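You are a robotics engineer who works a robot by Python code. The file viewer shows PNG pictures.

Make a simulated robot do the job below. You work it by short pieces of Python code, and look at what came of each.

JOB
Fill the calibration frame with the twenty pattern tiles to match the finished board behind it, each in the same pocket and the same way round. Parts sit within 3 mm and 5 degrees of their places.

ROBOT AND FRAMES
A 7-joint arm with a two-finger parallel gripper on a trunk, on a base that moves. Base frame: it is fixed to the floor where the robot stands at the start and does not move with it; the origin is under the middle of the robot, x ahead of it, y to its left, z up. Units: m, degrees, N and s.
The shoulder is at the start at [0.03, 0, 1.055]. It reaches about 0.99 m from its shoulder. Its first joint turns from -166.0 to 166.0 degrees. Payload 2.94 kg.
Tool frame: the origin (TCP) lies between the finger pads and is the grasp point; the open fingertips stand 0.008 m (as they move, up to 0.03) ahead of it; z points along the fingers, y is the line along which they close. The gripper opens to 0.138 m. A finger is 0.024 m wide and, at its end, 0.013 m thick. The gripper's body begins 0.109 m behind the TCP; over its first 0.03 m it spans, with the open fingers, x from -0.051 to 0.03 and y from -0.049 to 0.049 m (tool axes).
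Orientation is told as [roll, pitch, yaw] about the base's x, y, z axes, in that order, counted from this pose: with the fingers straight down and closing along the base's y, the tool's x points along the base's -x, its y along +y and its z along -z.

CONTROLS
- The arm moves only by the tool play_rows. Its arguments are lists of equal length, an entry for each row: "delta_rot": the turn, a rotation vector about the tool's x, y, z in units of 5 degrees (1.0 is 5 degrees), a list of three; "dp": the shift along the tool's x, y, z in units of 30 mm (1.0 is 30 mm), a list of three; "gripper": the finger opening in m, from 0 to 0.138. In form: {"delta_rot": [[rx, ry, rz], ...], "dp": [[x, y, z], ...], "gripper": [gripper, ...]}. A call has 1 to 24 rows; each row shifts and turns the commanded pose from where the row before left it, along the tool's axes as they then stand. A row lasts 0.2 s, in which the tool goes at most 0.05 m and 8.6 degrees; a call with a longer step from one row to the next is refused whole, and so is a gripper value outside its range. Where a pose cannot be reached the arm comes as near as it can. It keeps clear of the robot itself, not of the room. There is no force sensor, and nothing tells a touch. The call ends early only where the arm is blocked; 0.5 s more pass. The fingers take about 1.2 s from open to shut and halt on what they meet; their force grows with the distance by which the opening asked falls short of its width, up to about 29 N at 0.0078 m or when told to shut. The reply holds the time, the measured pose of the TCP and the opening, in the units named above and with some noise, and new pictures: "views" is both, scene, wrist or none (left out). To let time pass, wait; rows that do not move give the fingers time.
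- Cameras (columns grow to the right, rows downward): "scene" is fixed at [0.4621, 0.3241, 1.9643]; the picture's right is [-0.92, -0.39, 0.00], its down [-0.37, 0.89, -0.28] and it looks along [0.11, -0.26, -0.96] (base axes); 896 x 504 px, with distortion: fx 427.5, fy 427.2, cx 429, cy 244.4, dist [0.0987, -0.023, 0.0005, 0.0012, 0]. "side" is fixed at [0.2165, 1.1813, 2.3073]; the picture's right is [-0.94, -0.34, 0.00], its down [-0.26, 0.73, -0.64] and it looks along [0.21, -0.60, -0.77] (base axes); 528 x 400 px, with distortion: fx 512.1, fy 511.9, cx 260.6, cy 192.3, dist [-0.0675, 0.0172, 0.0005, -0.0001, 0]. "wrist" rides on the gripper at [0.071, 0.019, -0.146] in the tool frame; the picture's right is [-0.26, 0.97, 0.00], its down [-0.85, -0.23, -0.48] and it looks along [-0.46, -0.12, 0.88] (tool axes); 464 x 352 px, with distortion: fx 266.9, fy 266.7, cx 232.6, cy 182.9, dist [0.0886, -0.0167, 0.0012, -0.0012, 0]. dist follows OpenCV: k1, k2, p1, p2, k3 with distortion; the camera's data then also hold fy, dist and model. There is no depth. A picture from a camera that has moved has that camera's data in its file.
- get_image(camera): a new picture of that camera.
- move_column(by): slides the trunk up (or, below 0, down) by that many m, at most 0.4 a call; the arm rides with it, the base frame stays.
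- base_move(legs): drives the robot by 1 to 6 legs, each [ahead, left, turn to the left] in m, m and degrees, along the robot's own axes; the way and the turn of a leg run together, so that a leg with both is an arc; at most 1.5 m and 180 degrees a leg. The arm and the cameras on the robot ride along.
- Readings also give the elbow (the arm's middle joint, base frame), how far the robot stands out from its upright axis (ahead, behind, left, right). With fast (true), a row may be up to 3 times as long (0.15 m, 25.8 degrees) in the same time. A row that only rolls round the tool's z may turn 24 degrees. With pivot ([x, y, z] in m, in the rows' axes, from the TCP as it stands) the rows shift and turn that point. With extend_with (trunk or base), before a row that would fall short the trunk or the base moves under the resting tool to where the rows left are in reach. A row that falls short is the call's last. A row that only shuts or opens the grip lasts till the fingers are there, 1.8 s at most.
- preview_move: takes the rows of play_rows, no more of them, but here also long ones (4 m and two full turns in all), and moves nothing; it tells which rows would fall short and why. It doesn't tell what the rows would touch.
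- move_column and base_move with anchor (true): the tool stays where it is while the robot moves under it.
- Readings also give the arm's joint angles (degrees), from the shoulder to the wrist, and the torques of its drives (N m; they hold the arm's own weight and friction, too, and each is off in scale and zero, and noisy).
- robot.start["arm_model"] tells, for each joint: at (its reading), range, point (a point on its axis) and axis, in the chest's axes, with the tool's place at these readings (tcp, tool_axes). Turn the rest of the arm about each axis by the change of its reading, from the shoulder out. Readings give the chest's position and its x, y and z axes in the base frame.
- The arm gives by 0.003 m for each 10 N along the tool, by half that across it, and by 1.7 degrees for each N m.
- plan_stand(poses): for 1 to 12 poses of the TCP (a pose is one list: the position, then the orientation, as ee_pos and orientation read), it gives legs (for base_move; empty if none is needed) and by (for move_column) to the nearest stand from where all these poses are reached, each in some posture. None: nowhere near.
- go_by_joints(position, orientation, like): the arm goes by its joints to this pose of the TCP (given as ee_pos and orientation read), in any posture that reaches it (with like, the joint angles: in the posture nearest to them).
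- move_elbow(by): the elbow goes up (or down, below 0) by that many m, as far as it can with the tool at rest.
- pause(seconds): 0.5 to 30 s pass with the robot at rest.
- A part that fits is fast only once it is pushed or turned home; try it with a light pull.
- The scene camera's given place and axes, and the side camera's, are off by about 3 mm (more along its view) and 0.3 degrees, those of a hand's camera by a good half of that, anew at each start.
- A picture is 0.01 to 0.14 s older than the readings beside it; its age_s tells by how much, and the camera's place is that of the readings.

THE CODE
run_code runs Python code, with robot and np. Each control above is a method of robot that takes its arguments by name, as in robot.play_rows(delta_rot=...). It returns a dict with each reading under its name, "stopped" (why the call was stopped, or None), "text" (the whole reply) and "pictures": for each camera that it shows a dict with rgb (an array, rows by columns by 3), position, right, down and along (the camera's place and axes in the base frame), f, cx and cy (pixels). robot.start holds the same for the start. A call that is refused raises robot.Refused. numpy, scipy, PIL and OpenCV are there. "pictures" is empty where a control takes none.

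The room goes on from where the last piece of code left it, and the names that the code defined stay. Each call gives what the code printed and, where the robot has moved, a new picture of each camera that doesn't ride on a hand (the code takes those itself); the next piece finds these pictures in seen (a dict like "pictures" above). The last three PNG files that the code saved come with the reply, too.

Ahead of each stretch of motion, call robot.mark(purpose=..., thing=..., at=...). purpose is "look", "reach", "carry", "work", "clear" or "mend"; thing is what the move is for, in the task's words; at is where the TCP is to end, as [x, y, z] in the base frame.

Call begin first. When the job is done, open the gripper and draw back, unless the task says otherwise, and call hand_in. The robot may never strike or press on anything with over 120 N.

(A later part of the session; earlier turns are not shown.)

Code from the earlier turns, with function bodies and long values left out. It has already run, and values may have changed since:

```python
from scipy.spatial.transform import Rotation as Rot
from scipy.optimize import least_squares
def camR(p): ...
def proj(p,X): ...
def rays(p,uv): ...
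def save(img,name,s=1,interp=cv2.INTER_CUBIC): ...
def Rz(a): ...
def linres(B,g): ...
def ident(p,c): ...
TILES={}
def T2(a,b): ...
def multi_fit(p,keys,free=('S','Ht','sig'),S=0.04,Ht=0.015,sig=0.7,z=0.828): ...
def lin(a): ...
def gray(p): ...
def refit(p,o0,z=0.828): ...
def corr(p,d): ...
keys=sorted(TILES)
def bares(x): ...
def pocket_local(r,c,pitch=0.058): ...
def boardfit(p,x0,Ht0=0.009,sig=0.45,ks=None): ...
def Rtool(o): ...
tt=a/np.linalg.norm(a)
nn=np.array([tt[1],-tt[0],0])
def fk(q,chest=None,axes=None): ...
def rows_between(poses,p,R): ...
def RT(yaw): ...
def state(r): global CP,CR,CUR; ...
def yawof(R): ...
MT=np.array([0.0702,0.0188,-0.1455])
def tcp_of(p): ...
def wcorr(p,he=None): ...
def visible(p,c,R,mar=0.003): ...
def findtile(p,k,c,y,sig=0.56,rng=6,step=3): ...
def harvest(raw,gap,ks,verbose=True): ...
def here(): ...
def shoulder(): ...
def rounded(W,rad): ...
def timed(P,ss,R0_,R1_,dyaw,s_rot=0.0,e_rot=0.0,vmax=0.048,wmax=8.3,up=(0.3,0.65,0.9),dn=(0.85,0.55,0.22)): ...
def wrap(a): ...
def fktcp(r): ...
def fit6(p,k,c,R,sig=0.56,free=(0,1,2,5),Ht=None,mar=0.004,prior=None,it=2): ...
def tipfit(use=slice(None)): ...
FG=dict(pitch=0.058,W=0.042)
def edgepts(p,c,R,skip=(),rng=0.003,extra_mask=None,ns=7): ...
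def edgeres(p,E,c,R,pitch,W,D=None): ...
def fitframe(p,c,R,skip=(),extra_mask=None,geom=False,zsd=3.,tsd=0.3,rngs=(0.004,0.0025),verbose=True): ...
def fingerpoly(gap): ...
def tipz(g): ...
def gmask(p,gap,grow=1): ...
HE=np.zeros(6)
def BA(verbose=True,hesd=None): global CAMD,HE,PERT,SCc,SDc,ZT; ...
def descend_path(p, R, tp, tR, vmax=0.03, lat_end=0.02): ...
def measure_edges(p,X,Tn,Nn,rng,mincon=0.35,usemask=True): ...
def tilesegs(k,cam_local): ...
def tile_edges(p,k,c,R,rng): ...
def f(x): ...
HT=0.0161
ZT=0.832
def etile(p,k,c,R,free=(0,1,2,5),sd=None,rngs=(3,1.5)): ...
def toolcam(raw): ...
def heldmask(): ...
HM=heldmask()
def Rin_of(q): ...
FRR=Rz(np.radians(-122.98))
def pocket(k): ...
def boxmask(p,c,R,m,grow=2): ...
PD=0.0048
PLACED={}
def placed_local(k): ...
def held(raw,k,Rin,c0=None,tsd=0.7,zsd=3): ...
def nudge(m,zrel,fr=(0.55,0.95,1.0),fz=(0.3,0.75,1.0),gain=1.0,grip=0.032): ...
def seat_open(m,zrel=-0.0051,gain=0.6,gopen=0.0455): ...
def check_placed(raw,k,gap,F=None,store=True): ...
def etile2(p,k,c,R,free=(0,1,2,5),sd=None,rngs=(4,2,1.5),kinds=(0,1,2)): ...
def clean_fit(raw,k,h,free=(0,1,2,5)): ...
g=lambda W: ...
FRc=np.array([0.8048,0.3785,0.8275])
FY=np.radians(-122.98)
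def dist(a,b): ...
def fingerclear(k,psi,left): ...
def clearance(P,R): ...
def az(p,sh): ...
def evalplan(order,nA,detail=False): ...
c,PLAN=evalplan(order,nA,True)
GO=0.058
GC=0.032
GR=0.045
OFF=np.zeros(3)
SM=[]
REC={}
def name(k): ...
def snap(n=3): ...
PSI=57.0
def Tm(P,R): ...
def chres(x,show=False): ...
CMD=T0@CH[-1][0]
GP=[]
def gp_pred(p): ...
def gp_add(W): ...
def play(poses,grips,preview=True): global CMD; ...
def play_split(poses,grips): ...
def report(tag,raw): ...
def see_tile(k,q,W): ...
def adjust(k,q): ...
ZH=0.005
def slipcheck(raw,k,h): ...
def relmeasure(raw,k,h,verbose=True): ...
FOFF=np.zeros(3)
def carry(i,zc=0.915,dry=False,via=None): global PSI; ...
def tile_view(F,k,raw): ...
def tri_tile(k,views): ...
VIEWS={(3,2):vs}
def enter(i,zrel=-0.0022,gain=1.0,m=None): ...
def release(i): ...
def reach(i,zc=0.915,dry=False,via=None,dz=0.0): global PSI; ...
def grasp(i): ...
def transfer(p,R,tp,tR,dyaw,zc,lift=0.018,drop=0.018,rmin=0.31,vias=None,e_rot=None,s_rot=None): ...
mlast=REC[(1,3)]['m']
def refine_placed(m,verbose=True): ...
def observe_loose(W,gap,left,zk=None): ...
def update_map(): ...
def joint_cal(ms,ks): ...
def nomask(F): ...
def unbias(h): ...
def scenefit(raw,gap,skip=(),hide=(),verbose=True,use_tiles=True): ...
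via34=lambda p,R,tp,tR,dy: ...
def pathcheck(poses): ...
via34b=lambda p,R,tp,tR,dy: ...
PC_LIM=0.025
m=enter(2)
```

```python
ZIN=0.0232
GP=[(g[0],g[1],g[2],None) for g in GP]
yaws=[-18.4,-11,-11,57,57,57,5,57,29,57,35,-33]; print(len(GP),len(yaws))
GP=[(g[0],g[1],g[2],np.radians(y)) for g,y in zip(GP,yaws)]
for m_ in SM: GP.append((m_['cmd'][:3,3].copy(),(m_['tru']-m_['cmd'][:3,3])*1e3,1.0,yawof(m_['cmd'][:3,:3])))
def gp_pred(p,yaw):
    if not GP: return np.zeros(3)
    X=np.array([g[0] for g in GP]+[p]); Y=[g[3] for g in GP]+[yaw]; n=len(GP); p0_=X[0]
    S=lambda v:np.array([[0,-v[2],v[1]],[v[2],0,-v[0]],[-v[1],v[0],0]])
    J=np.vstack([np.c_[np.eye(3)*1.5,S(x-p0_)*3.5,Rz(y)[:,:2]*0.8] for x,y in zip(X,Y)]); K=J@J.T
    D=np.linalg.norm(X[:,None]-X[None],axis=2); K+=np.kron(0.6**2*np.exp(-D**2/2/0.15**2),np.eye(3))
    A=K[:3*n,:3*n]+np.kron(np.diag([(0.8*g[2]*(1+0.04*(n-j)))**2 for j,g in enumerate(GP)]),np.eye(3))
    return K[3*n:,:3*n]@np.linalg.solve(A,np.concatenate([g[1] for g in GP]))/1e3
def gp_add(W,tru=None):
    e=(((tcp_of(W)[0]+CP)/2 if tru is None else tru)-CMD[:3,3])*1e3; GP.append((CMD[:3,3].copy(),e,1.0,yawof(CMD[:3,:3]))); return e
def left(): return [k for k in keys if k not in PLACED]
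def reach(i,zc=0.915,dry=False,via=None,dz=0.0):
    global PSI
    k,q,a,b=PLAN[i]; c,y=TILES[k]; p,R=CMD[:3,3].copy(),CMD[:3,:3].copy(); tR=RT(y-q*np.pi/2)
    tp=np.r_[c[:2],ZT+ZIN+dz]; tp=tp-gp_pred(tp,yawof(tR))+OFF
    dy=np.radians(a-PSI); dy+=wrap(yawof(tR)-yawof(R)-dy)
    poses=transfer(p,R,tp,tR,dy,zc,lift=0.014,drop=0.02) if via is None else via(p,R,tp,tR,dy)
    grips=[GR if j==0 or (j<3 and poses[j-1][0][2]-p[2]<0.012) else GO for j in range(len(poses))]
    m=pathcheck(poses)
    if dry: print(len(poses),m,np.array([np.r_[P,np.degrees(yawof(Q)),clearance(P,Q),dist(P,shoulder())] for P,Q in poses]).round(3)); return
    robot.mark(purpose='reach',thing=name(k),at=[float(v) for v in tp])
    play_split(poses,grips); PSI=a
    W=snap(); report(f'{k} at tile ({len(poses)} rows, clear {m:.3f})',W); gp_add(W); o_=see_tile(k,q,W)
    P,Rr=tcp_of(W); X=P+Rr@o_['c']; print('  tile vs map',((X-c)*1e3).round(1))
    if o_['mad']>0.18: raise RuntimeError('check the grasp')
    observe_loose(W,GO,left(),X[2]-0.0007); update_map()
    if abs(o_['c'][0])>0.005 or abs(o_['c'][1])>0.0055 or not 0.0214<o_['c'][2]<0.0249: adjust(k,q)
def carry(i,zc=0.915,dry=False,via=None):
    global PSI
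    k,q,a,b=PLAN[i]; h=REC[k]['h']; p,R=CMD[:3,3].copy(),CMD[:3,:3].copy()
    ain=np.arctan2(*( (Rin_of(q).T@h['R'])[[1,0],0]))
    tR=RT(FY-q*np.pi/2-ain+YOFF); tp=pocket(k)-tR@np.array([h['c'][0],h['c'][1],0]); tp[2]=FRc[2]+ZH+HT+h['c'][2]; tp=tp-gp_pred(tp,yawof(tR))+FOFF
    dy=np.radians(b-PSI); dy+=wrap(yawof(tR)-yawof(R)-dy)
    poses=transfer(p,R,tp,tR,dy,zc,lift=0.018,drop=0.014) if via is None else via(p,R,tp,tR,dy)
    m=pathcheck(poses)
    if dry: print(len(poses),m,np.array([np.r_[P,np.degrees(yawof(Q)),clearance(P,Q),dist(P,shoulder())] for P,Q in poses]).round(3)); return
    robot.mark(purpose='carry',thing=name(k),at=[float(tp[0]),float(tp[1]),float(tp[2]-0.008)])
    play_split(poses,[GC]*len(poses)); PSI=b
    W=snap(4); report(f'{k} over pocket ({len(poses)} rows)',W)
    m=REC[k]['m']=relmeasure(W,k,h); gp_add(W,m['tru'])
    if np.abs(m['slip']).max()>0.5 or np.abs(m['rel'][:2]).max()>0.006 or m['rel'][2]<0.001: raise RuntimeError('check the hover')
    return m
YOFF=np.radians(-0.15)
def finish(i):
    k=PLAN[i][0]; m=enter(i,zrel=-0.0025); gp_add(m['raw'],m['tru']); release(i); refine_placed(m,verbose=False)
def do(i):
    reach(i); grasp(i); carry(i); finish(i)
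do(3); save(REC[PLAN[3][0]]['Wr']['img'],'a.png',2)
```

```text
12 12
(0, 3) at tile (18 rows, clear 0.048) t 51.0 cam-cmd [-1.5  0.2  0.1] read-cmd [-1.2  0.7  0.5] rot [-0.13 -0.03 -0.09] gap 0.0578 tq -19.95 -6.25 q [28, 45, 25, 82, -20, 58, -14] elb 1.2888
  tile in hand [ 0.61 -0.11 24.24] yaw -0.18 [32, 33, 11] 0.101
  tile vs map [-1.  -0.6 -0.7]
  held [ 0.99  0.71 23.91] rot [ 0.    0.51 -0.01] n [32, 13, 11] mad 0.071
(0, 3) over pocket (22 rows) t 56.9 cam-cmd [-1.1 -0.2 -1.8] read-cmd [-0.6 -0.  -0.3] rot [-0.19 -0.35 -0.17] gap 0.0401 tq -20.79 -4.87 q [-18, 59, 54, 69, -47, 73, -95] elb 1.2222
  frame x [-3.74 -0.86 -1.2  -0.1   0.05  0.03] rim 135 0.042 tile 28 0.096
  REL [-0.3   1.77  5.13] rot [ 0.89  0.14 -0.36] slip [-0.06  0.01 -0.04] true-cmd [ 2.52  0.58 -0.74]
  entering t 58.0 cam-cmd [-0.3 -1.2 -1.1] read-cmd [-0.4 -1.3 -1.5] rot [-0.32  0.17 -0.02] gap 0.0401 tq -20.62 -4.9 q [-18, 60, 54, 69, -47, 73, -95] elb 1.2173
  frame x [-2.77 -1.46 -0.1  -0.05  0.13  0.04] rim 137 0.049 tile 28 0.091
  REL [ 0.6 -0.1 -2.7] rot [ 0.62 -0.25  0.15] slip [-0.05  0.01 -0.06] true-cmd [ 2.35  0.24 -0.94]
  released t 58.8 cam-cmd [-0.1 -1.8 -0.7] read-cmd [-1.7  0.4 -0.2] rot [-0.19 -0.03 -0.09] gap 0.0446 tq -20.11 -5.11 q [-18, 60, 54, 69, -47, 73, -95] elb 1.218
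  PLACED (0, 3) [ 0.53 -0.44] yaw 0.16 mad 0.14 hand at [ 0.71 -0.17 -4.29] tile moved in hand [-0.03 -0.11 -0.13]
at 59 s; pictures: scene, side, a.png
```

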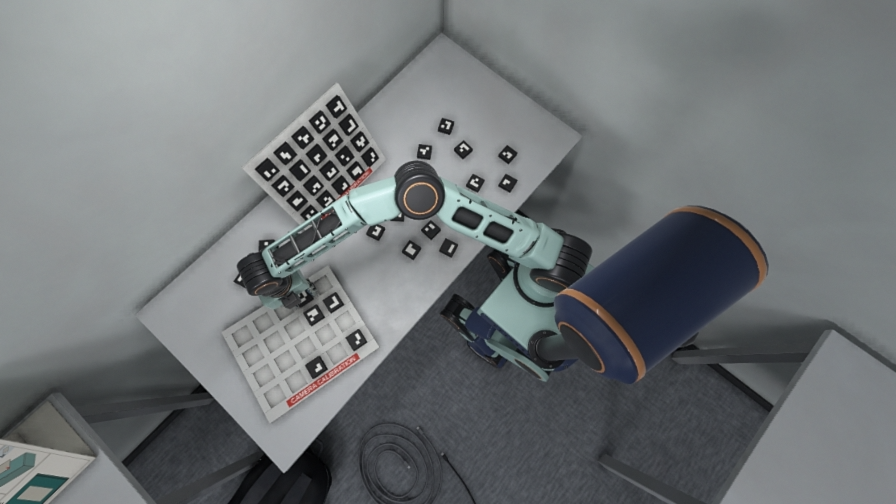

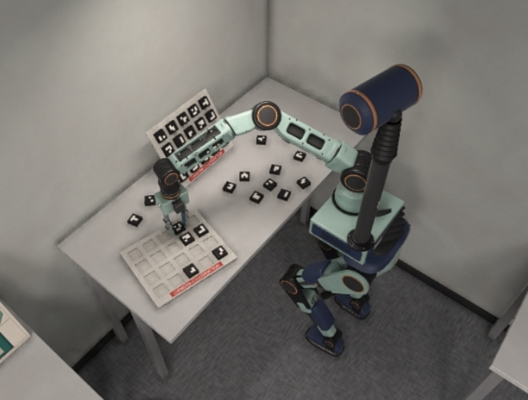

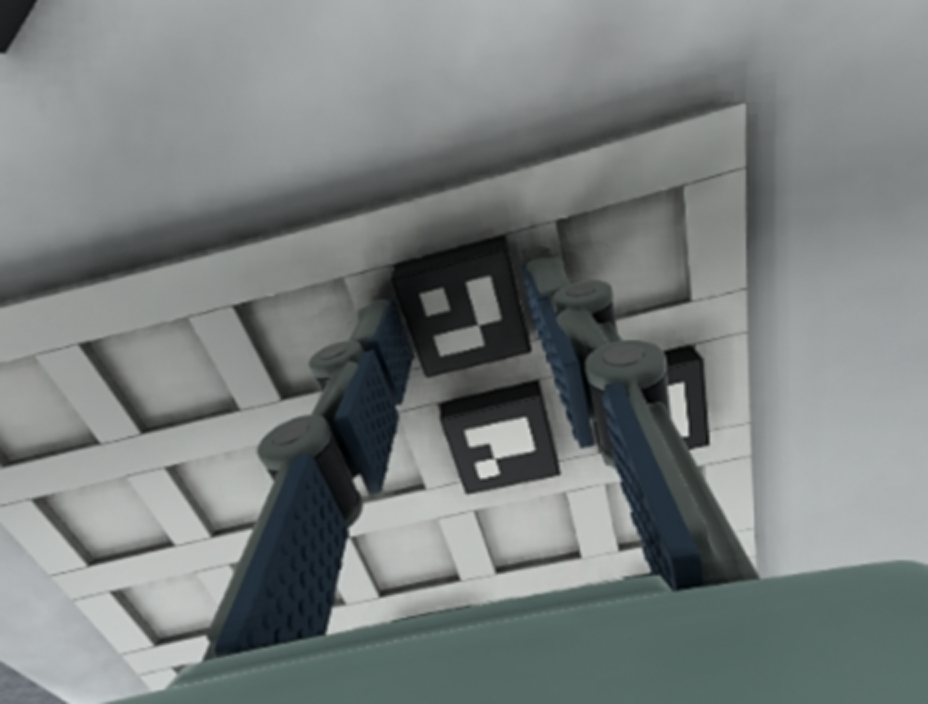

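```python
do(4); do(5); save(REC[PLAN[5][0]]['Wr']['img'],'a.png',2)
```

```text
(2, 4) at tile (11 rows, clear 0.085) t 61.4 cam-cmd [-0.1 -1.4 -1.4] read-cmd [-1.6  0.2 -1.4] rot [-0.   -0.17  0.17] gap 0.0581 tq -12.87 -4.52 q [31, 34, 54, 117, -38, 48, -82] elb 1.3392
  tile in hand [ 0.2   1.56 22.88] yaw -0.03 [28, 33, 11] 0.121
  tile vs map [-2.7 -1.6 -0.6]
  held [ 0.18  0.47 22.9 ] rot [-0.   -0.92  0.15] n [28, 12, 11] mad 0.069
(2, 4) over pocket (21 rows) t 67.2 cam-cmd [-1.5  1.1 -0.4] read-cmd [-0.7  0.4 -0.9] rot [ 0.   -0.16 -0.  ] gap 0.04 tq -16.58 -5.88 q [-33, 35, 27, 97, -19, 52, 82] elb 1.3346
  frame x [ 0.33 -0.75  0.82  0.02  0.06  0.01] rim 133 0.091 tile 49 0.084
  REL [ 0.34 -0.67  4.72] rot [ 1.12  0.1  -0.16] slip [ 0.   -0.   -0.06] true-cmd [-1.9   1.87 -1.24]
  entering t 68.3 cam-cmd [-1.1  0.9 -1.4] read-cmd [-0.8  0.4 -0.6] rot [-0.08 -0.16  0.09] gap 0.04 tq -16.7 -5.75 q [-33, 36, 26, 97, -20, 52, 82] elb 1.3271
  frame x [ 0.32 -0.71 -0.16 -0.05  0.02  0.07] rim 123 0.07 tile 49 0.077
  REL [-0.02  0.43 -2.57] rot [ 1.08  0.08 -0.13] slip [ 0.   -0.   -0.05] true-cmd [-1.5   1.64 -1.31]
  released t 69.3 cam-cmd [ 0.3  1.1 -0.6] read-cmd [-1.   1.  -0.2] rot [-0.06 -0.18  0.04] gap 0.045 tq -16.56 -5.82 q [-33, 36, 26, 97, -20, 51, 82] elb 1.3303
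  PLACED (2, 4) [0.14 0.33] yaw -0.09 mad 0.127 hand at [ 0.13  0.31 -4.67] tile moved in hand [ 0.05  0.02 -0.02]

(1, 2) at tile (17 rows, clear 0.203) t 73.1 cam-cmd [-0.7 -1.6 -2.6] read-cmd [-0.6 -0.7 -1. ] rot [0.2  0.06 0.02] gap 0.0581 tq -9.74 -4.18 q [35, 9, -3, 139, 1, 32, -47] elb 1.4063
  tile in hand [ 2.45  2.09 21.81] yaw -0.24 [16, 31, 10] 0.099
  tile vs map [-1.5  0.1 -0.7]
  held [ 2.6   0.79 21.79] rot [-0.   -0.39 -0.02] n [16, 13, 11] mad 0.072
(1, 2) over pocket (19 rows) t 78.6 cam-cmd [-0.8 -0.8 -0.8] read-cmd [-0.7 -1.3  0.9] rot [-0.25 -0.07  0.16] gap 0.0397 tq -22.52 -6.22 q [-38, 57, 31, 58, -27, 71, -10] elb 1.2245
  frame x [-2.01 -0.61 -0.05  0.    0.08  0.05] rim 165 0.066 tile 76 0.057
  REL [-0.54  1.47  5.11] rot [ 0.26  0.25 -0.04] slip [ 0.02 -0.    0.01] true-cmd [ 1.15 -0.18 -0.73]
  entering t 79.6 cam-cmd [-0.6 -0.6 -1.7] read-cmd [-1.3 -0.  -1.6] rot [-0.21 -0.11  0.14] gap 0.0397 tq -21.61 -6.32 q [-38, 57, 31, 59, -27, 70, -10] elb 1.2249
  frame x [-1.04 -0.36 -0.44  0.09  0.01  0.03] rim 161 0.058 tile 76 0.073
  REL [ 0.47 -0.61 -3.02] rot [ 0.27  0.21 -0.04] slip [ 0.02 -0.01  0.02] true-cmd [ 0.41 -0.21 -1.26]
  released t 80.5 cam-cmd [-1.4 -0.2 -0.6] read-cmd [-1.4 -0.  -0.5] rot [-0.14 -0.15  0.05] gap 0.0447 tq -19.73 -6.05 q [-38, 57, 31, 59, -27, 70, -10] elb 1.2253
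  PLACED (1, 2) [ 0.33 -0.29] yaw -0.55 mad 0.106 hand at [ 0.4  -0.6  -3.89] tile moved in hand [ 0.36 -0.23  0.07]
at 81 s; pictures: scene, side, a.png
```

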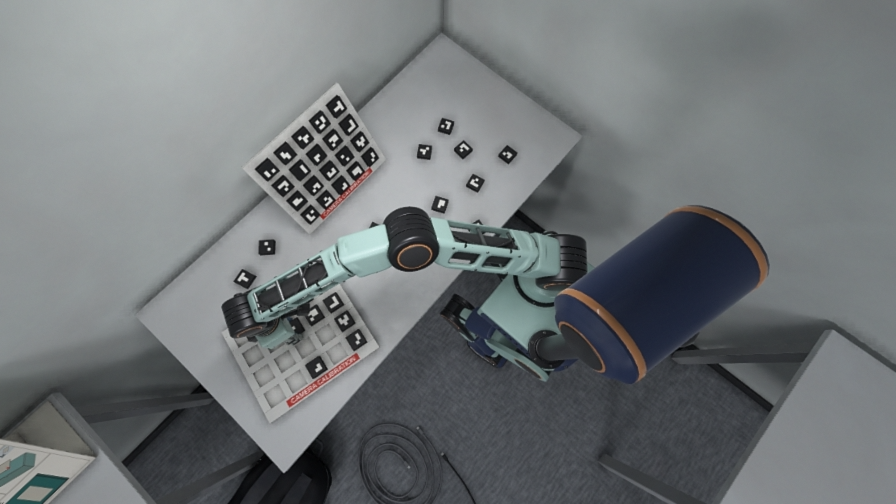

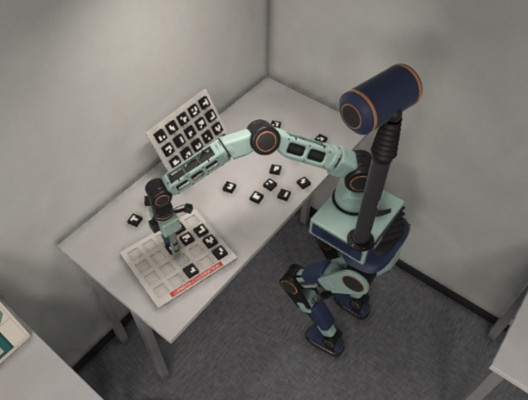

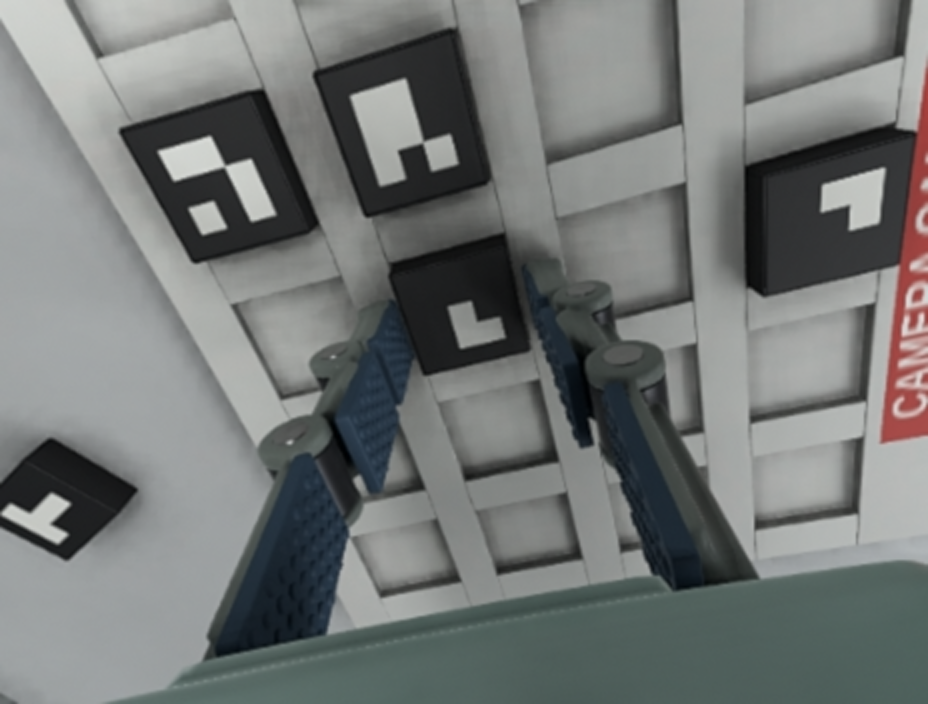

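```python
def enter(i,zrel=-0.0025,m=None):
    k,q,a,b=PLAN[i]; m=m or REC[k]['m']; P,R=CMD[:3,3].copy(),CMD[:3,:3].copy()
    e=m['rel'][:2]; e=e*(1-0.00035/np.maximum(np.abs(e),0.0008))
    d=m['F']['R']@np.r_[-e,0]; dz=zrel-m['rel'][2]; an=-np.radians(m['rv'][2])*0.7*(abs(m['rv'][2])>0.4)
    prof=[(0.8,0.3),(1,0.65),(1,0.9),(1,1.0)] if np.abs(e).max()<0.002 or m['rel'][2]>0.006 else [(0.7,0.15),(1,0.4),(1,0.8),(1,1.0)]
    poses=[(P+d*f_+[0,0,dz*z_],Rz(an*f_)@R) for f_,z_ in prof]
    play(poses,[GC]*len(poses),preview=False)
    W=snap(4); report('  entering',W); REC[k]['m']=relmeasure(W,k,REC[k]['h']); return REC[k]['m']
def release(i):
    k,q,a,b=PLAN[i]; m=REC[k]['m']; P,R=CMD[:3,3].copy(),CMD[:3,:3].copy(); h=REC[k]['h']
    if m['rel'][2]>-0.0011 or np.abs(m['rel'][:2]).max()>0.0013 or np.abs(m['slip']).max()>0.5: raise RuntimeError('not in the pocket yet')
    zs=-min(0.0047,h['c'][2]+HT-0.0353)
    d=m['F']['R']@np.array([-m['rel'][0],-m['rel'][1],0])*0.4; dz=min(zs-m['rel'][2],0)
    T=P+d+[0,0,dz]
    robot.mark(purpose='clear',thing=name(k),at=[float(v) for v in T])
    play([(T,R),(T,R),(T,R)],[GC,GC,GR],preview=False)
    W=snap(4); report('  released',W)
    F=scenefit(W,GR,skip=[k],hide=[(m['F']['c']+m['F']['R']@(pocket_local(*k,FG['pitch'])+[0,0,HT-PD]),m['F']['R'])],verbose=False)
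    Pt,Rt=tcp_of(W); rel=F['R'].T@(Pt+Rt@h['c']-[0,0,HT]-(F['c']+F['R']@pocket_local(*k,FG['pitch'])))
    w=dict(F['w']); w['mask']=None; c=F['c']+F['R']@(pocket_local(*k,FG['pitch'])+[0,0,HT-PD])
    o_=etile2(w,k,c,F['R'],free=(0,1,5),kinds=(0,),rngs=(3,2,1.5)); l=F['R'].T@(o_['c']-c)
    PLACED[k]=(l[0],l[1],np.radians(o_['x'][5])); VIEWS[k]=[(F['R'].T@(w['position']-F['c']),F['R'].T@(o_['c']-F['c']),o_['n'][0],o_['mad'])]
    REC[k].update(Wr=W,Fr=F)
    print('  PLACED',k,(l[:2]*1e3).round(2),'yaw',o_['x'][5].round(2),'mad',round(o_['mad'],3),'hand at',(rel*1e3).round(2),'tile moved in hand',slipcheck(W,k,h).round(2))
    if np.abs(l[:2]).max()>0.0014 or abs(o_['x'][5])>2.5: raise RuntimeError('check the seat')
ZIN=0.0235
reach(6); grasp(6)
k=PLAN[6][0]; p,R=CMD[:3,3].copy(),CMD[:3,:3].copy()
mid=nn*0.68+tt*0.06; mid[2]=0.945
P,ss=rounded([p,np.r_[p[:2],0.93],mid],[(0.055,0.1)]); dy=np.radians(-40)
poses=timed(P,ss,R,Rz(dy)@R,dy,s_rot=0.022); print(len(poses),pathcheck(poses),pathcheck([(mid+tt*t_,Rz(dy)@R) for t_ in np.linspace(0,0.26,14)]))
robot.mark(purpose='carry',thing=name(k),at=[float(v) for v in pocket(k)+[0,0,0.036]])
play(poses,[GC]*len(poses)); PSI+=-40
before=dict(CUR); CMD_A=CMD.copy(); Wb=snap(1); report('before step',Wb)
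r=robot.base_move(legs=[[-0.006,0.245,0.0]]); state(r); print(r['text'])
Wa=snap(3); print(slipcheck(Wa,k,REC[k]['h']))
def chestT(r): return Tm(np.array(r['chest position']),np.array(r['chest axes']).T)
B=chestT(CUR)@np.linalg.inv(chestT(before)); print(B.round(4))
yb=np.arctan2(B[1,0],B[0,0]); Bm=Tm(np.zeros(3),Rz(yb)); Bm[:3,3]=np.array(CUR['chest position'])-Rz(yb)@np.array(before['chest position']); Bm[2,3]=0
CMD=Bm@CMD_A; report('after step',Wa); print(np.array(CUR['chest position'])@nn,np.array(CUR['chest position'])@tt)
```

```text
(3, 0) at tile (19 rows, clear 0.055) t 84.7 cam-cmd [-2.9 -1.6 -0.4] read-cmd [-2.6 -1.5 -0. ] rot [ 0.17 -0.18  0.06] gap 0.0574 tq -17.87 -5.55 q [48, 41, 36, 94, -28, 54, -114] elb 1.3076
  tile in hand [ 0.47 -0.9  23.33] yaw -0.68 [28, 22, 22] 0.109
  tile vs map [-2.5 -1.5  0.3]
  held [ 0.37  0.5  23.94] rot [-0.01 -0.67  0.28] n [28, 12, 9] mad 0.095
8 0.11609748397353657 0.11716353409251236
before step t 87.9 cam-cmd [-2.2  0.7 -2.2] read-cmd [-0.3  0.6 -1.2] rot [-0.06  0.17  0.2 ] gap 0.0402 tq -10.87 -6.41 q [38, 15, 36, 115, -11, 54, -68] elb 1.3966
clock: 90.5
ee_pos: [0.7324, 0.072, 0.9444]
orientation: [0.1, 0.2, 53.1]
finger_gap: 0.0402
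joint angles: [38.1, 14.8, 36.5, 114.7, -11.0, 53.9, -67.6]
joint torques: [0.05, -11.35, 0.76, -6.34, 0.14, 0.05, 0.02]
elbow: [0.4455, 0.1544, 1.3933]
trunk travel left (down, up): [-0.275, 0.179]
robot x, y, heading: [0.3312, 0.2507, -18.5]
stands out: [0.492, 0.283, 0.283, 0.283]
chest position: [0.3307, 0.2506, 1.0549]
chest axes: [[0.949, -0.3153, 0.0001], [0.3153, 0.949, -0.0007], [0.0001, 0.0006, 1.0]]
[-0.00839689 -0.01193899 -0.00536349]
[[ 1.     -0.0016  0.      0.0698]
 [ 0.0016  1.      0.0006  0.2321]
 [-0.     -0.0007  1.     -0.0007]
 [ 0.      0.      0.      1.    ]]
after step t 90.5 cam-cmd [-0.6  0.8 -1.6] read-cmd [-0.5  1.4 -0.6] rot [-0.14  0.13  0.34] gap 0.0402 tq -11.35 -6.34 q [38, 15, 36, 115, -11, 54, -68] elb 1.3933
0.23187613294191567 0.34408764722364416
at 91 s; pictures: scene, side
```

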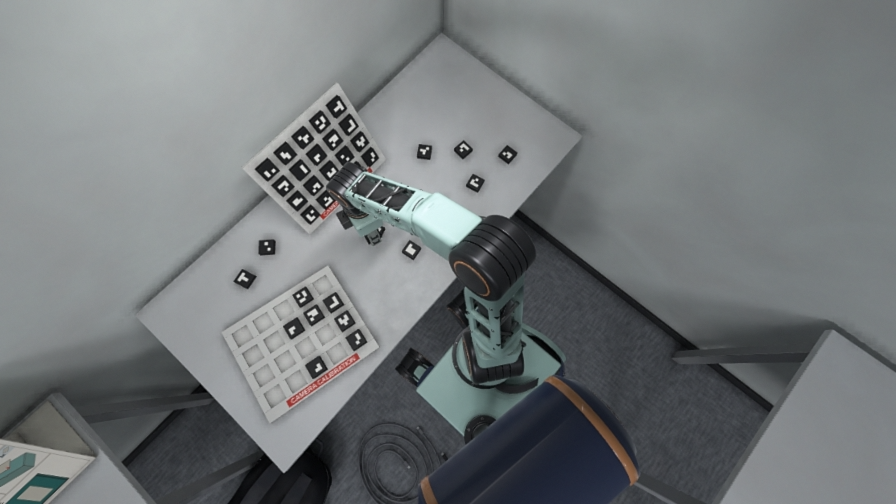

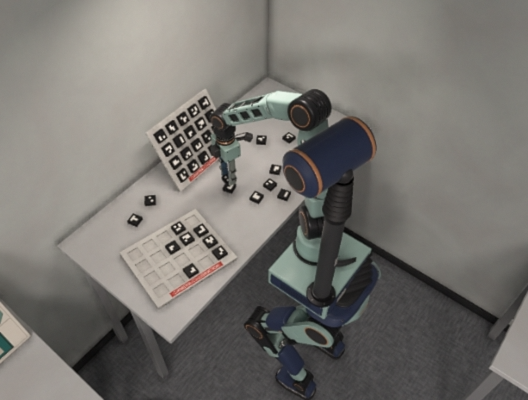

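```python
def shoulder():
    A=np.array(CUR['chest axes']); return np.array(CUR['chest position'])+0.03*A[0]
save(Wa['img'],'a.png',2)
h=REC[(3,0)]['h']; P,R=tcp_of(Wa)
F=scenefit(Wa,0.04,hide=[(P+R@h['c'],R@h['R'])])
GP=[(Bm[:3,:3]@g[0]+Bm[:3,3],g[1],g[2]*2.0,g[3]) for g in GP[-24:]]
gp_add(Wa)
print(gp_pred(pocket((3,0))+[0,0,0.045],np.radians(-33))*1e3)
ZH=0.007
def via_air(p,R,tp,tR,dy):
    P,ss=rounded([p,np.r_[tp[:2],0.92],tp],[(0.12,0.92-tp[2]-0.014)])
    return timed(P,ss,R,tR,dy,0,0.02,vmax=0.0485,wmax=8.45,up=(0.27,0.62,0.92),dn=(0.85,0.5,0.2))
m=carry(6,via=via_air); ZH=0.005
```

```text
frame x [-1.56  1.76 -1.28 -0.09 -0.02  0.08] rim 10 0.075 tile 23 0.054
Traceback (most recent call last):
  File "code48", line 6, in <module>
    F=scenefit(Wa,0.04,hide=[(P+R@h['c'],R@h['R'])])
  File "code42", line 32, in scenefit
    if ne+nt<40 or info['mad_e']>0.2 or info['mad_t']>0.3: raise RuntimeError(f"poor frame fit {ne} {nt} {info['mad_e']} {info['mad_t']}")
                                                           ^^^^^^^^^^^^^^^^^^^^^^^^^^^^^^^^^^^^^^^^^^^^^^^^^^^^^^^^^^^^^^^^^^^^^^^^^^^^^^^
RuntimeError: poor frame fit 10 23 0.07521911806318213 0.05415543818177654
at 91 s; pictures: a.png
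```

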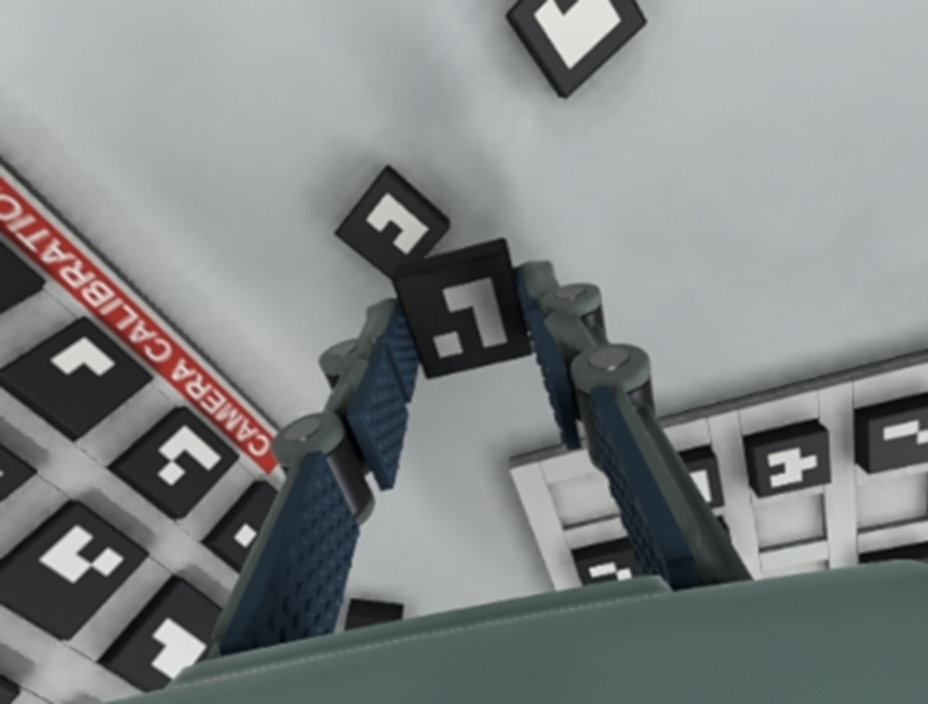

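```python
GP=[(Bm[:3,:3]@g[0]+Bm[:3,3],g[1],g[2]*2.0,g[3]) for g in GP[-24:]]
gp_add(Wa)
print(gp_pred(pocket((3,0))+[0,0,0.045],np.radians(-33))*1e3)
ZH=0.007
def via_air(p,R,tp,tR,dy):
    P,ss=rounded([p,np.r_[tp[:2],0.92],tp],[(0.12,0.92-tp[2]-0.014)])
    return timed(P,ss,R,tR,dy,0,0.02,vmax=0.0485,wmax=8.45,up=(0.27,0.62,0.92),dn=(0.85,0.5,0.2))
m=carry(6,via=via_air); ZH=0.005
save(m['raw']['img'],'a.png',2)
```

```text
[-0.7236812   1.09295723 -1.02337368]
(3, 0) over pocket (14 rows) t 94.4 cam-cmd [ 0.3  1.8 -2.2] read-cmd [-0.4  0.9 -0.3] rot [-0.02  0.05  0.38] gap 0.0402 tq -17.47 -6.05 q [-32, 36, 27, 96, -19, 54, 80] elb 1.3301
  frame x [ 0.6  -2.15 -1.37 -0.03 -0.04  0.09] rim 127 0.058 tile 44 0.08
  REL [-2.69 -0.96  7.23] rot [ 0.58 -0.03  0.14] slip [-0.01 -0.01 -0.07] true-cmd [-0.09  3.91 -0.79]
at 94 s; pictures: scene, side, a.png
```

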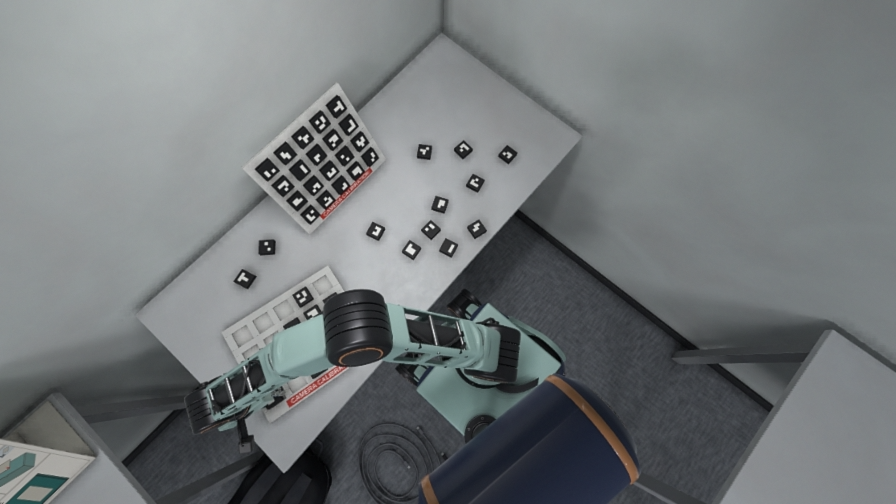

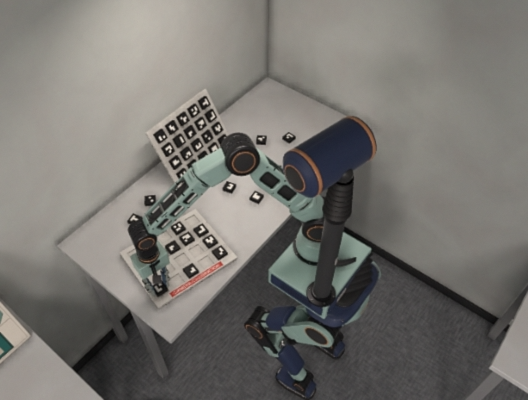

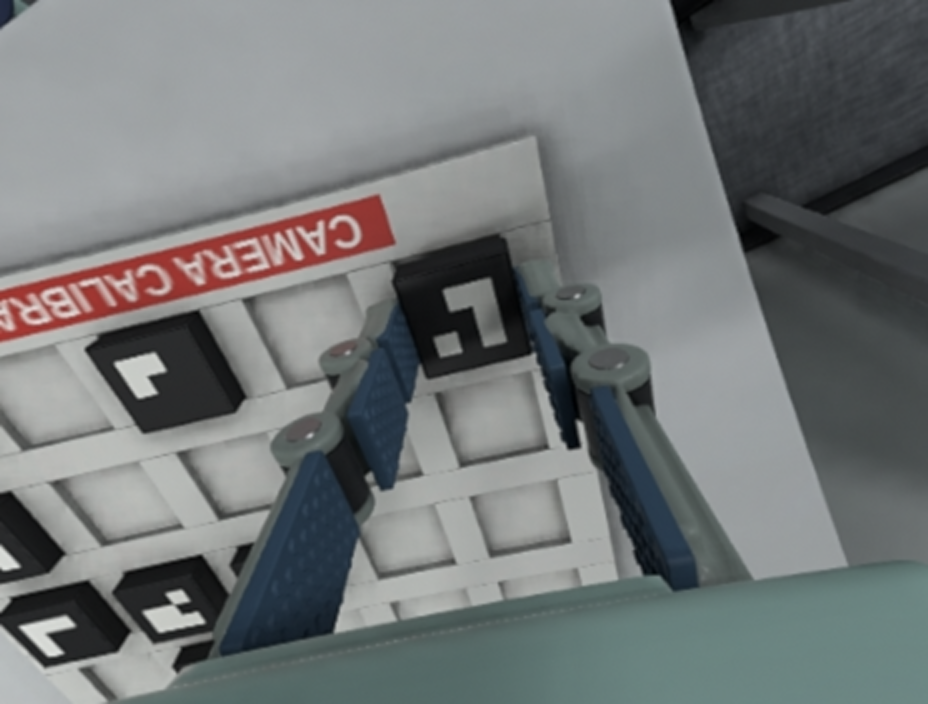

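```python
finish(6); do(7); save(REC[PLAN[7][0]]['Wr']['img'],'a.png',2)
```

```text
entering t 95.4 cam-cmd [-0.4  1.3 -1.4] read-cmd [-0.7 -0.2 -1. ] rot [-0.06 -0.09  0.25] gap 0.0402 tq -16.2 -5.81 q [-32, 36, 26, 97, -20, 52, 80] elb 1.3273
  frame x [ 0.17 -2.23 -0.61  0.01  0.   -0.01] rim 115 0.048 tile 40 0.077
  REL [ 0.17 -0.45 -2.57] rot [0.78 0.   0.11] slip [-0.01 -0.01 -0.09] true-cmd [-0.57  3.58 -0.86]
  released t 96.4 cam-cmd [ 0.2  1.6 -1.4] read-cmd [-0.3  0.8 -0.9] rot [-0.11 -0.18  0.38] gap 0.0452 tq -16.54 -6.17 q [-32, 36, 26, 97, -20, 52, 80] elb 1.3262
  PLACED (3, 0) [-0.11 -0.44] yaw 0.26 mad 0.135 hand at [-0.17 -1.02 -4.86] tile moved in hand [-0.56 -0.08 -0.15]

(2, 2) at tile (14 rows, clear 0.087) t 99.6 cam-cmd [ 0.7  1.3 -2.8] read-cmd [-0.5  0.6 -2.9] rot [-0.09  0.17  0.63] gap 0.0583 tq -14.57 -5.31 q [28, 27, 23, 114, -15, 43, -11] elb 1.3607
  tile in hand [ 1.79 -0.56 23.09] yaw 0.29 [24, 31, 11] 0.115
  tile vs map [ 0.  -0.7 -1.5]
  held [ 2.56  0.47 22.55] rot [ 0.05 -0.65 -0.18] n [24, 13, 11] mad 0.068
(2, 2) over pocket (12 rows) t 103.4 cam-cmd [-0.7  3.1  0.1] read-cmd [-1.1  0.9  1. ] rot [-0.1   0.1   0.11] gap 0.0395 tq -13.87 -5.88 q [-15, 26, 28, 111, -17, 46, 67] elb 1.3653
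  frame x [ 0.82 -0.88 -0.37 -0.07 -0.04 -0.06] rim 156 0.067 tile 115 0.094
  REL [-0.63 -1.7   6.63] rot [ 0.55 -0.15  0.02] slip [-0.02 -0.    0.07] true-cmd [-1.51  3.9   0.55]
  entering t 104.3 cam-cmd [-0.8  1.9 -0.4] read-cmd [-1.3  1.1  0.2] rot [-0.03  0.09  0.27] gap 0.0395 tq -14.75 -5.63 q [-15, 27, 27, 112, -17, 45, 67] elb 1.3586
  frame x [ 0.39 -1.08 -0.53  0.03 -0.1   0.06] rim 158 0.077 tile 112 0.082
  REL [ 0.25  0.44 -2.88] rot [ 0.52 -0.2   0.05] slip [-0.02 -0.01  0.09] true-cmd [-1.09  3.07  0.17]
  released t 105.4 cam-cmd [-1.   0.7 -1.4] read-cmd [-0.2  0.8  1.5] rot [ 0.01 -0.05  0.31] gap 0.045 tq -13.33 -4.57 q [-16, 28, 27, 112, -17, 45, 68] elb 1.3587
  PLACED (2, 2) [0.33 0.26] yaw -0.06 mad 0.145 hand at [-0.12  0.6  -4.71] tile moved in hand [ 0.31 -0.43  0.1 ]
at 105 s; pictures: scene, side, a.png
```

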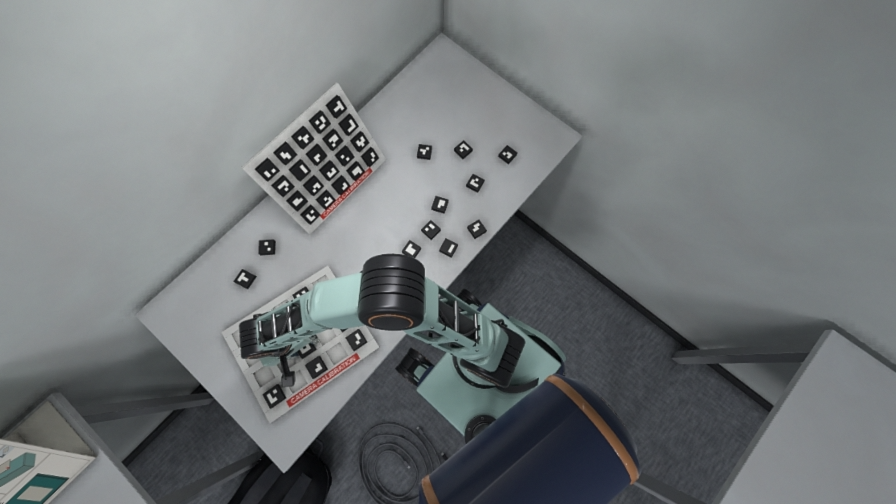

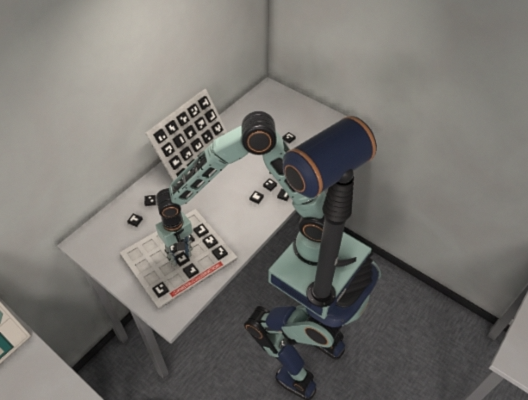

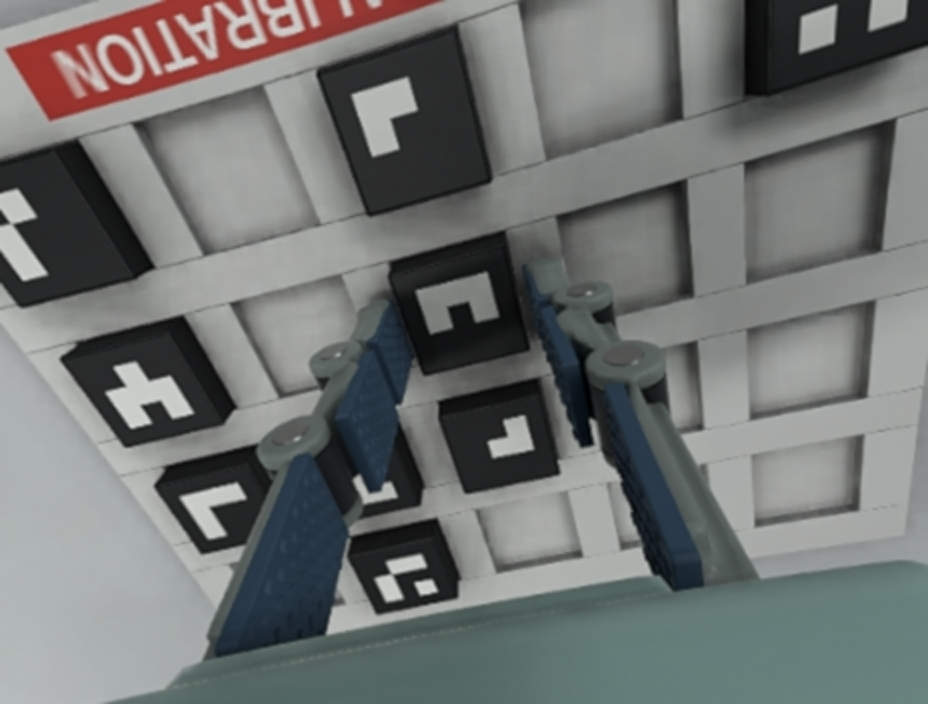

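```python
def gp_fix_pick(k):
    # use the tile's own top as the height reference for the last pick sample
    for j in range(len(GP)-1,-1,-1):
        g=GP[j]
        if dist(g[0],TILES[k][0])<0.01:
            e=g[1].copy(); e[2]=(ZT+REC[k]['pre0'][2]-g[0][2])*1e3; GP[j]=(g[0],e,g[2],g[3]); return
REC[(2,2)]['pre0']=REC[(2,2)]['pre']['c']; gp_fix_pick((2,2))
_see=see_tile
def see_tile(k,q,W):
    o_=_see(k,q,W); REC[k].setdefault('pre0',o_['c'].copy()); return o_
def do(i):
    reach(i); gp_fix_pick(PLAN[i][0]); grasp(i); carry(i); finish(i)
reach(8,dry=True)
do(8); do(9); save(REC[PLAN[9][0]]['Wr']['img'],'a.png',2)
```

```text
20 0.14894301027447338 [[  0.783   0.39    0.876 -33.313   0.254   0.45 ]
 [  0.777   0.375   0.899 -32.841   0.247   0.44 ]
 [  0.761   0.336   0.911 -32.002   0.228   0.414]
 [  0.743   0.291   0.915 -31.09    0.211   0.388]
 [  0.725   0.246   0.915 -30.178   0.204   0.366]
 [  0.706   0.202   0.915 -29.267   0.197   0.35 ]
 [  0.688   0.157   0.915 -28.355   0.195   0.34 ]
 [  0.67    0.112   0.915 -27.443   0.198   0.336]
 [  0.651   0.067   0.915 -26.531   0.202   0.34 ]
 [  0.633   0.023   0.915 -25.619   0.205   0.35 ]
 [  0.615  -0.022   0.915 -24.707   0.208   0.366]
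 [  0.596  -0.067   0.915 -23.795   0.211   0.388]
 [  0.578  -0.112   0.915 -22.884   0.214   0.415]
 [  0.56   -0.156   0.915 -21.972   0.219   0.445]
 [  0.541  -0.201   0.915 -21.06    0.232   0.478]
 [  0.523  -0.246   0.914 -20.148   0.236   0.513]
 [  0.505  -0.29    0.908 -19.236   0.189   0.55 ]
 [  0.491  -0.323   0.889 -18.461   0.153   0.579]
 [  0.49   -0.327   0.866 -18.275   0.149   0.582]
 [  0.49   -0.327   0.856 -18.275   0.149   0.582]]
(2, 1) at tile (20 rows, clear 0.149) t 109.8 cam-cmd [ 1.5  0.3 -0.5] read-cmd [ 1.4 -0.1 -0.9] rot [0.14 0.37 0.33] gap 0.0578 tq -20.45 -6.56 q [60, 44, 3, 80, -3, 57, -57] elb 1.29
  tile in hand [ 2.66  2.43 23.71] yaw 0.42 [24, 26, 11] 0.13
  tile vs map [0.5 1.5 0.1]
  held [ 2.52  0.79 23.6 ] rot [ 0.01 -0.75 -0.05] n [24, 13, 11] mad 0.071
(2, 1) over pocket (22 rows) t 115.8 cam-cmd [-2.4  0.6 -2.8] read-cmd [-1.7  1.4 -2.2] rot [0.04 0.19 0.38] gap 0.0403 tq -16.04 -5.46 q [-15, 36, 37, 101, -26, 53, -13] elb 1.3338
  frame x [-2.31 -1.05 -0.56  0.1   0.01  0.05] rim 111 0.052 tile 54 0.077
  REL [-0.98  0.25  3.06] rot [-0.11  0.6   0.18] slip [-0.01 -0.01  0.04] true-cmd [-0.05  1.72 -2.36]
  entering t 116.7 cam-cmd [-2.1  0.4 -2.3] read-cmd [-1.2  1.  -1. ] rot [-0.03  0.3   0.24] gap 0.0403 tq -16.27 -6.28 q [-15, 36, 37, 101, -26, 52, -12] elb 1.3305
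  frame x [-2.4  -1.17 -0.88  0.04  0.   -0.02] rim 106 0.042 tile 54 0.064
  REL [-0.36  0.42 -1.6 ] rot [-0.2   0.53  0.11] slip [-0.01 -0.    0.03] true-cmd [ 0.28  1.56 -1.46]
  released t 117.6 cam-cmd [-1.9  0.5 -2.9] read-cmd [-0.4  0.7 -2.4] rot [-0.02  0.18  0.26] gap 0.0448 tq -15.77 -5.57 q [-15, 36, 36, 101, -26, 52, -12] elb 1.3285
  PLACED (2, 1) [-0.37  0.34] yaw 0.25 mad 0.151 hand at [-0.33  0.79 -5.55] tile moved in hand [-0.35  0.33 -0.39]

(1, 0) at tile (19 rows, clear 0.172) t 121.8 cam-cmd [ 0.4 -1.8 -1.1] read-cmd [ 1.2 -1.6  0.7] rot [0.18 0.27 0.31] gap 0.0575 tq -16.43 -5.69 q [67, 32, 23, 104, -17, 47, -137] elb 1.3437
  tile in hand [-1.38  2.23 23.3 ] yaw 0.14 [28, 33, 8] 0.095
  tile vs map [-3.   0.4 -0.2]
  held [-1.16  0.58 23.61] rot [ 0.01 -0.33  0.1 ] n [28, 11, 9] mad 0.068
(1, 0) over pocket (20 rows) t 127.4 cam-cmd [ 1.9  1.6 -2.6] read-cmd [ 0.9  0.4 -1.8] rot [-0.31  0.26  0.48] gap 0.0398 tq -18.42 -7.21 q [-27, 43, 22, 81, -17, 59, 67] elb 1.296
  frame x [ 0.5  -2.59 -0.76 -0.06  0.12  0.02] rim 83 0.046 tile 114 0.066
  REL [-1.89  0.81  4.45] rot [ 0.35 -0.29  0.3 ] slip [ 0.02  0.01 -0.03] true-cmd [ 1.32  4.1  -1.51]
  entering t 128.6 cam-cmd [-1.7  1.7 -1.3] read-cmd [-0.3  0.5 -1.7] rot [-0.12 -0.01  0.42] gap 0.0398 tq -18.28 -6.36 q [-27, 43, 22, 82, -18, 58, 67] elb 1.2934
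  frame x [-1.68 -2.29  0.06  0.01 -0.05  0.01] rim 81 0.053 tile 109 0.068
  REL [ 0.39 -0.64 -2.39] rot [ 0.36 -0.14  0.26] slip [ 0.02  0.02 -0.03] true-cmd [ 0.06  3.96 -1.41]
  released t 129.6 cam-cmd [-0.4  2.  -1.9] read-cmd [-0.8  0.7 -2.3] rot [-0.15 -0.    0.42] gap 0.0447 tq -19.31 -6.75 q [-27, 43, 22, 83, -18, 58, 67] elb 1.2964
  PLACED (1, 0) [ 0.47 -0.46] yaw 0.09 mad 0.15 hand at [ 0.44 -0.64 -5.31] tile moved in hand [-0.4  -0.08  0.15]
at 130 s; pictures: scene, side, a.png
```

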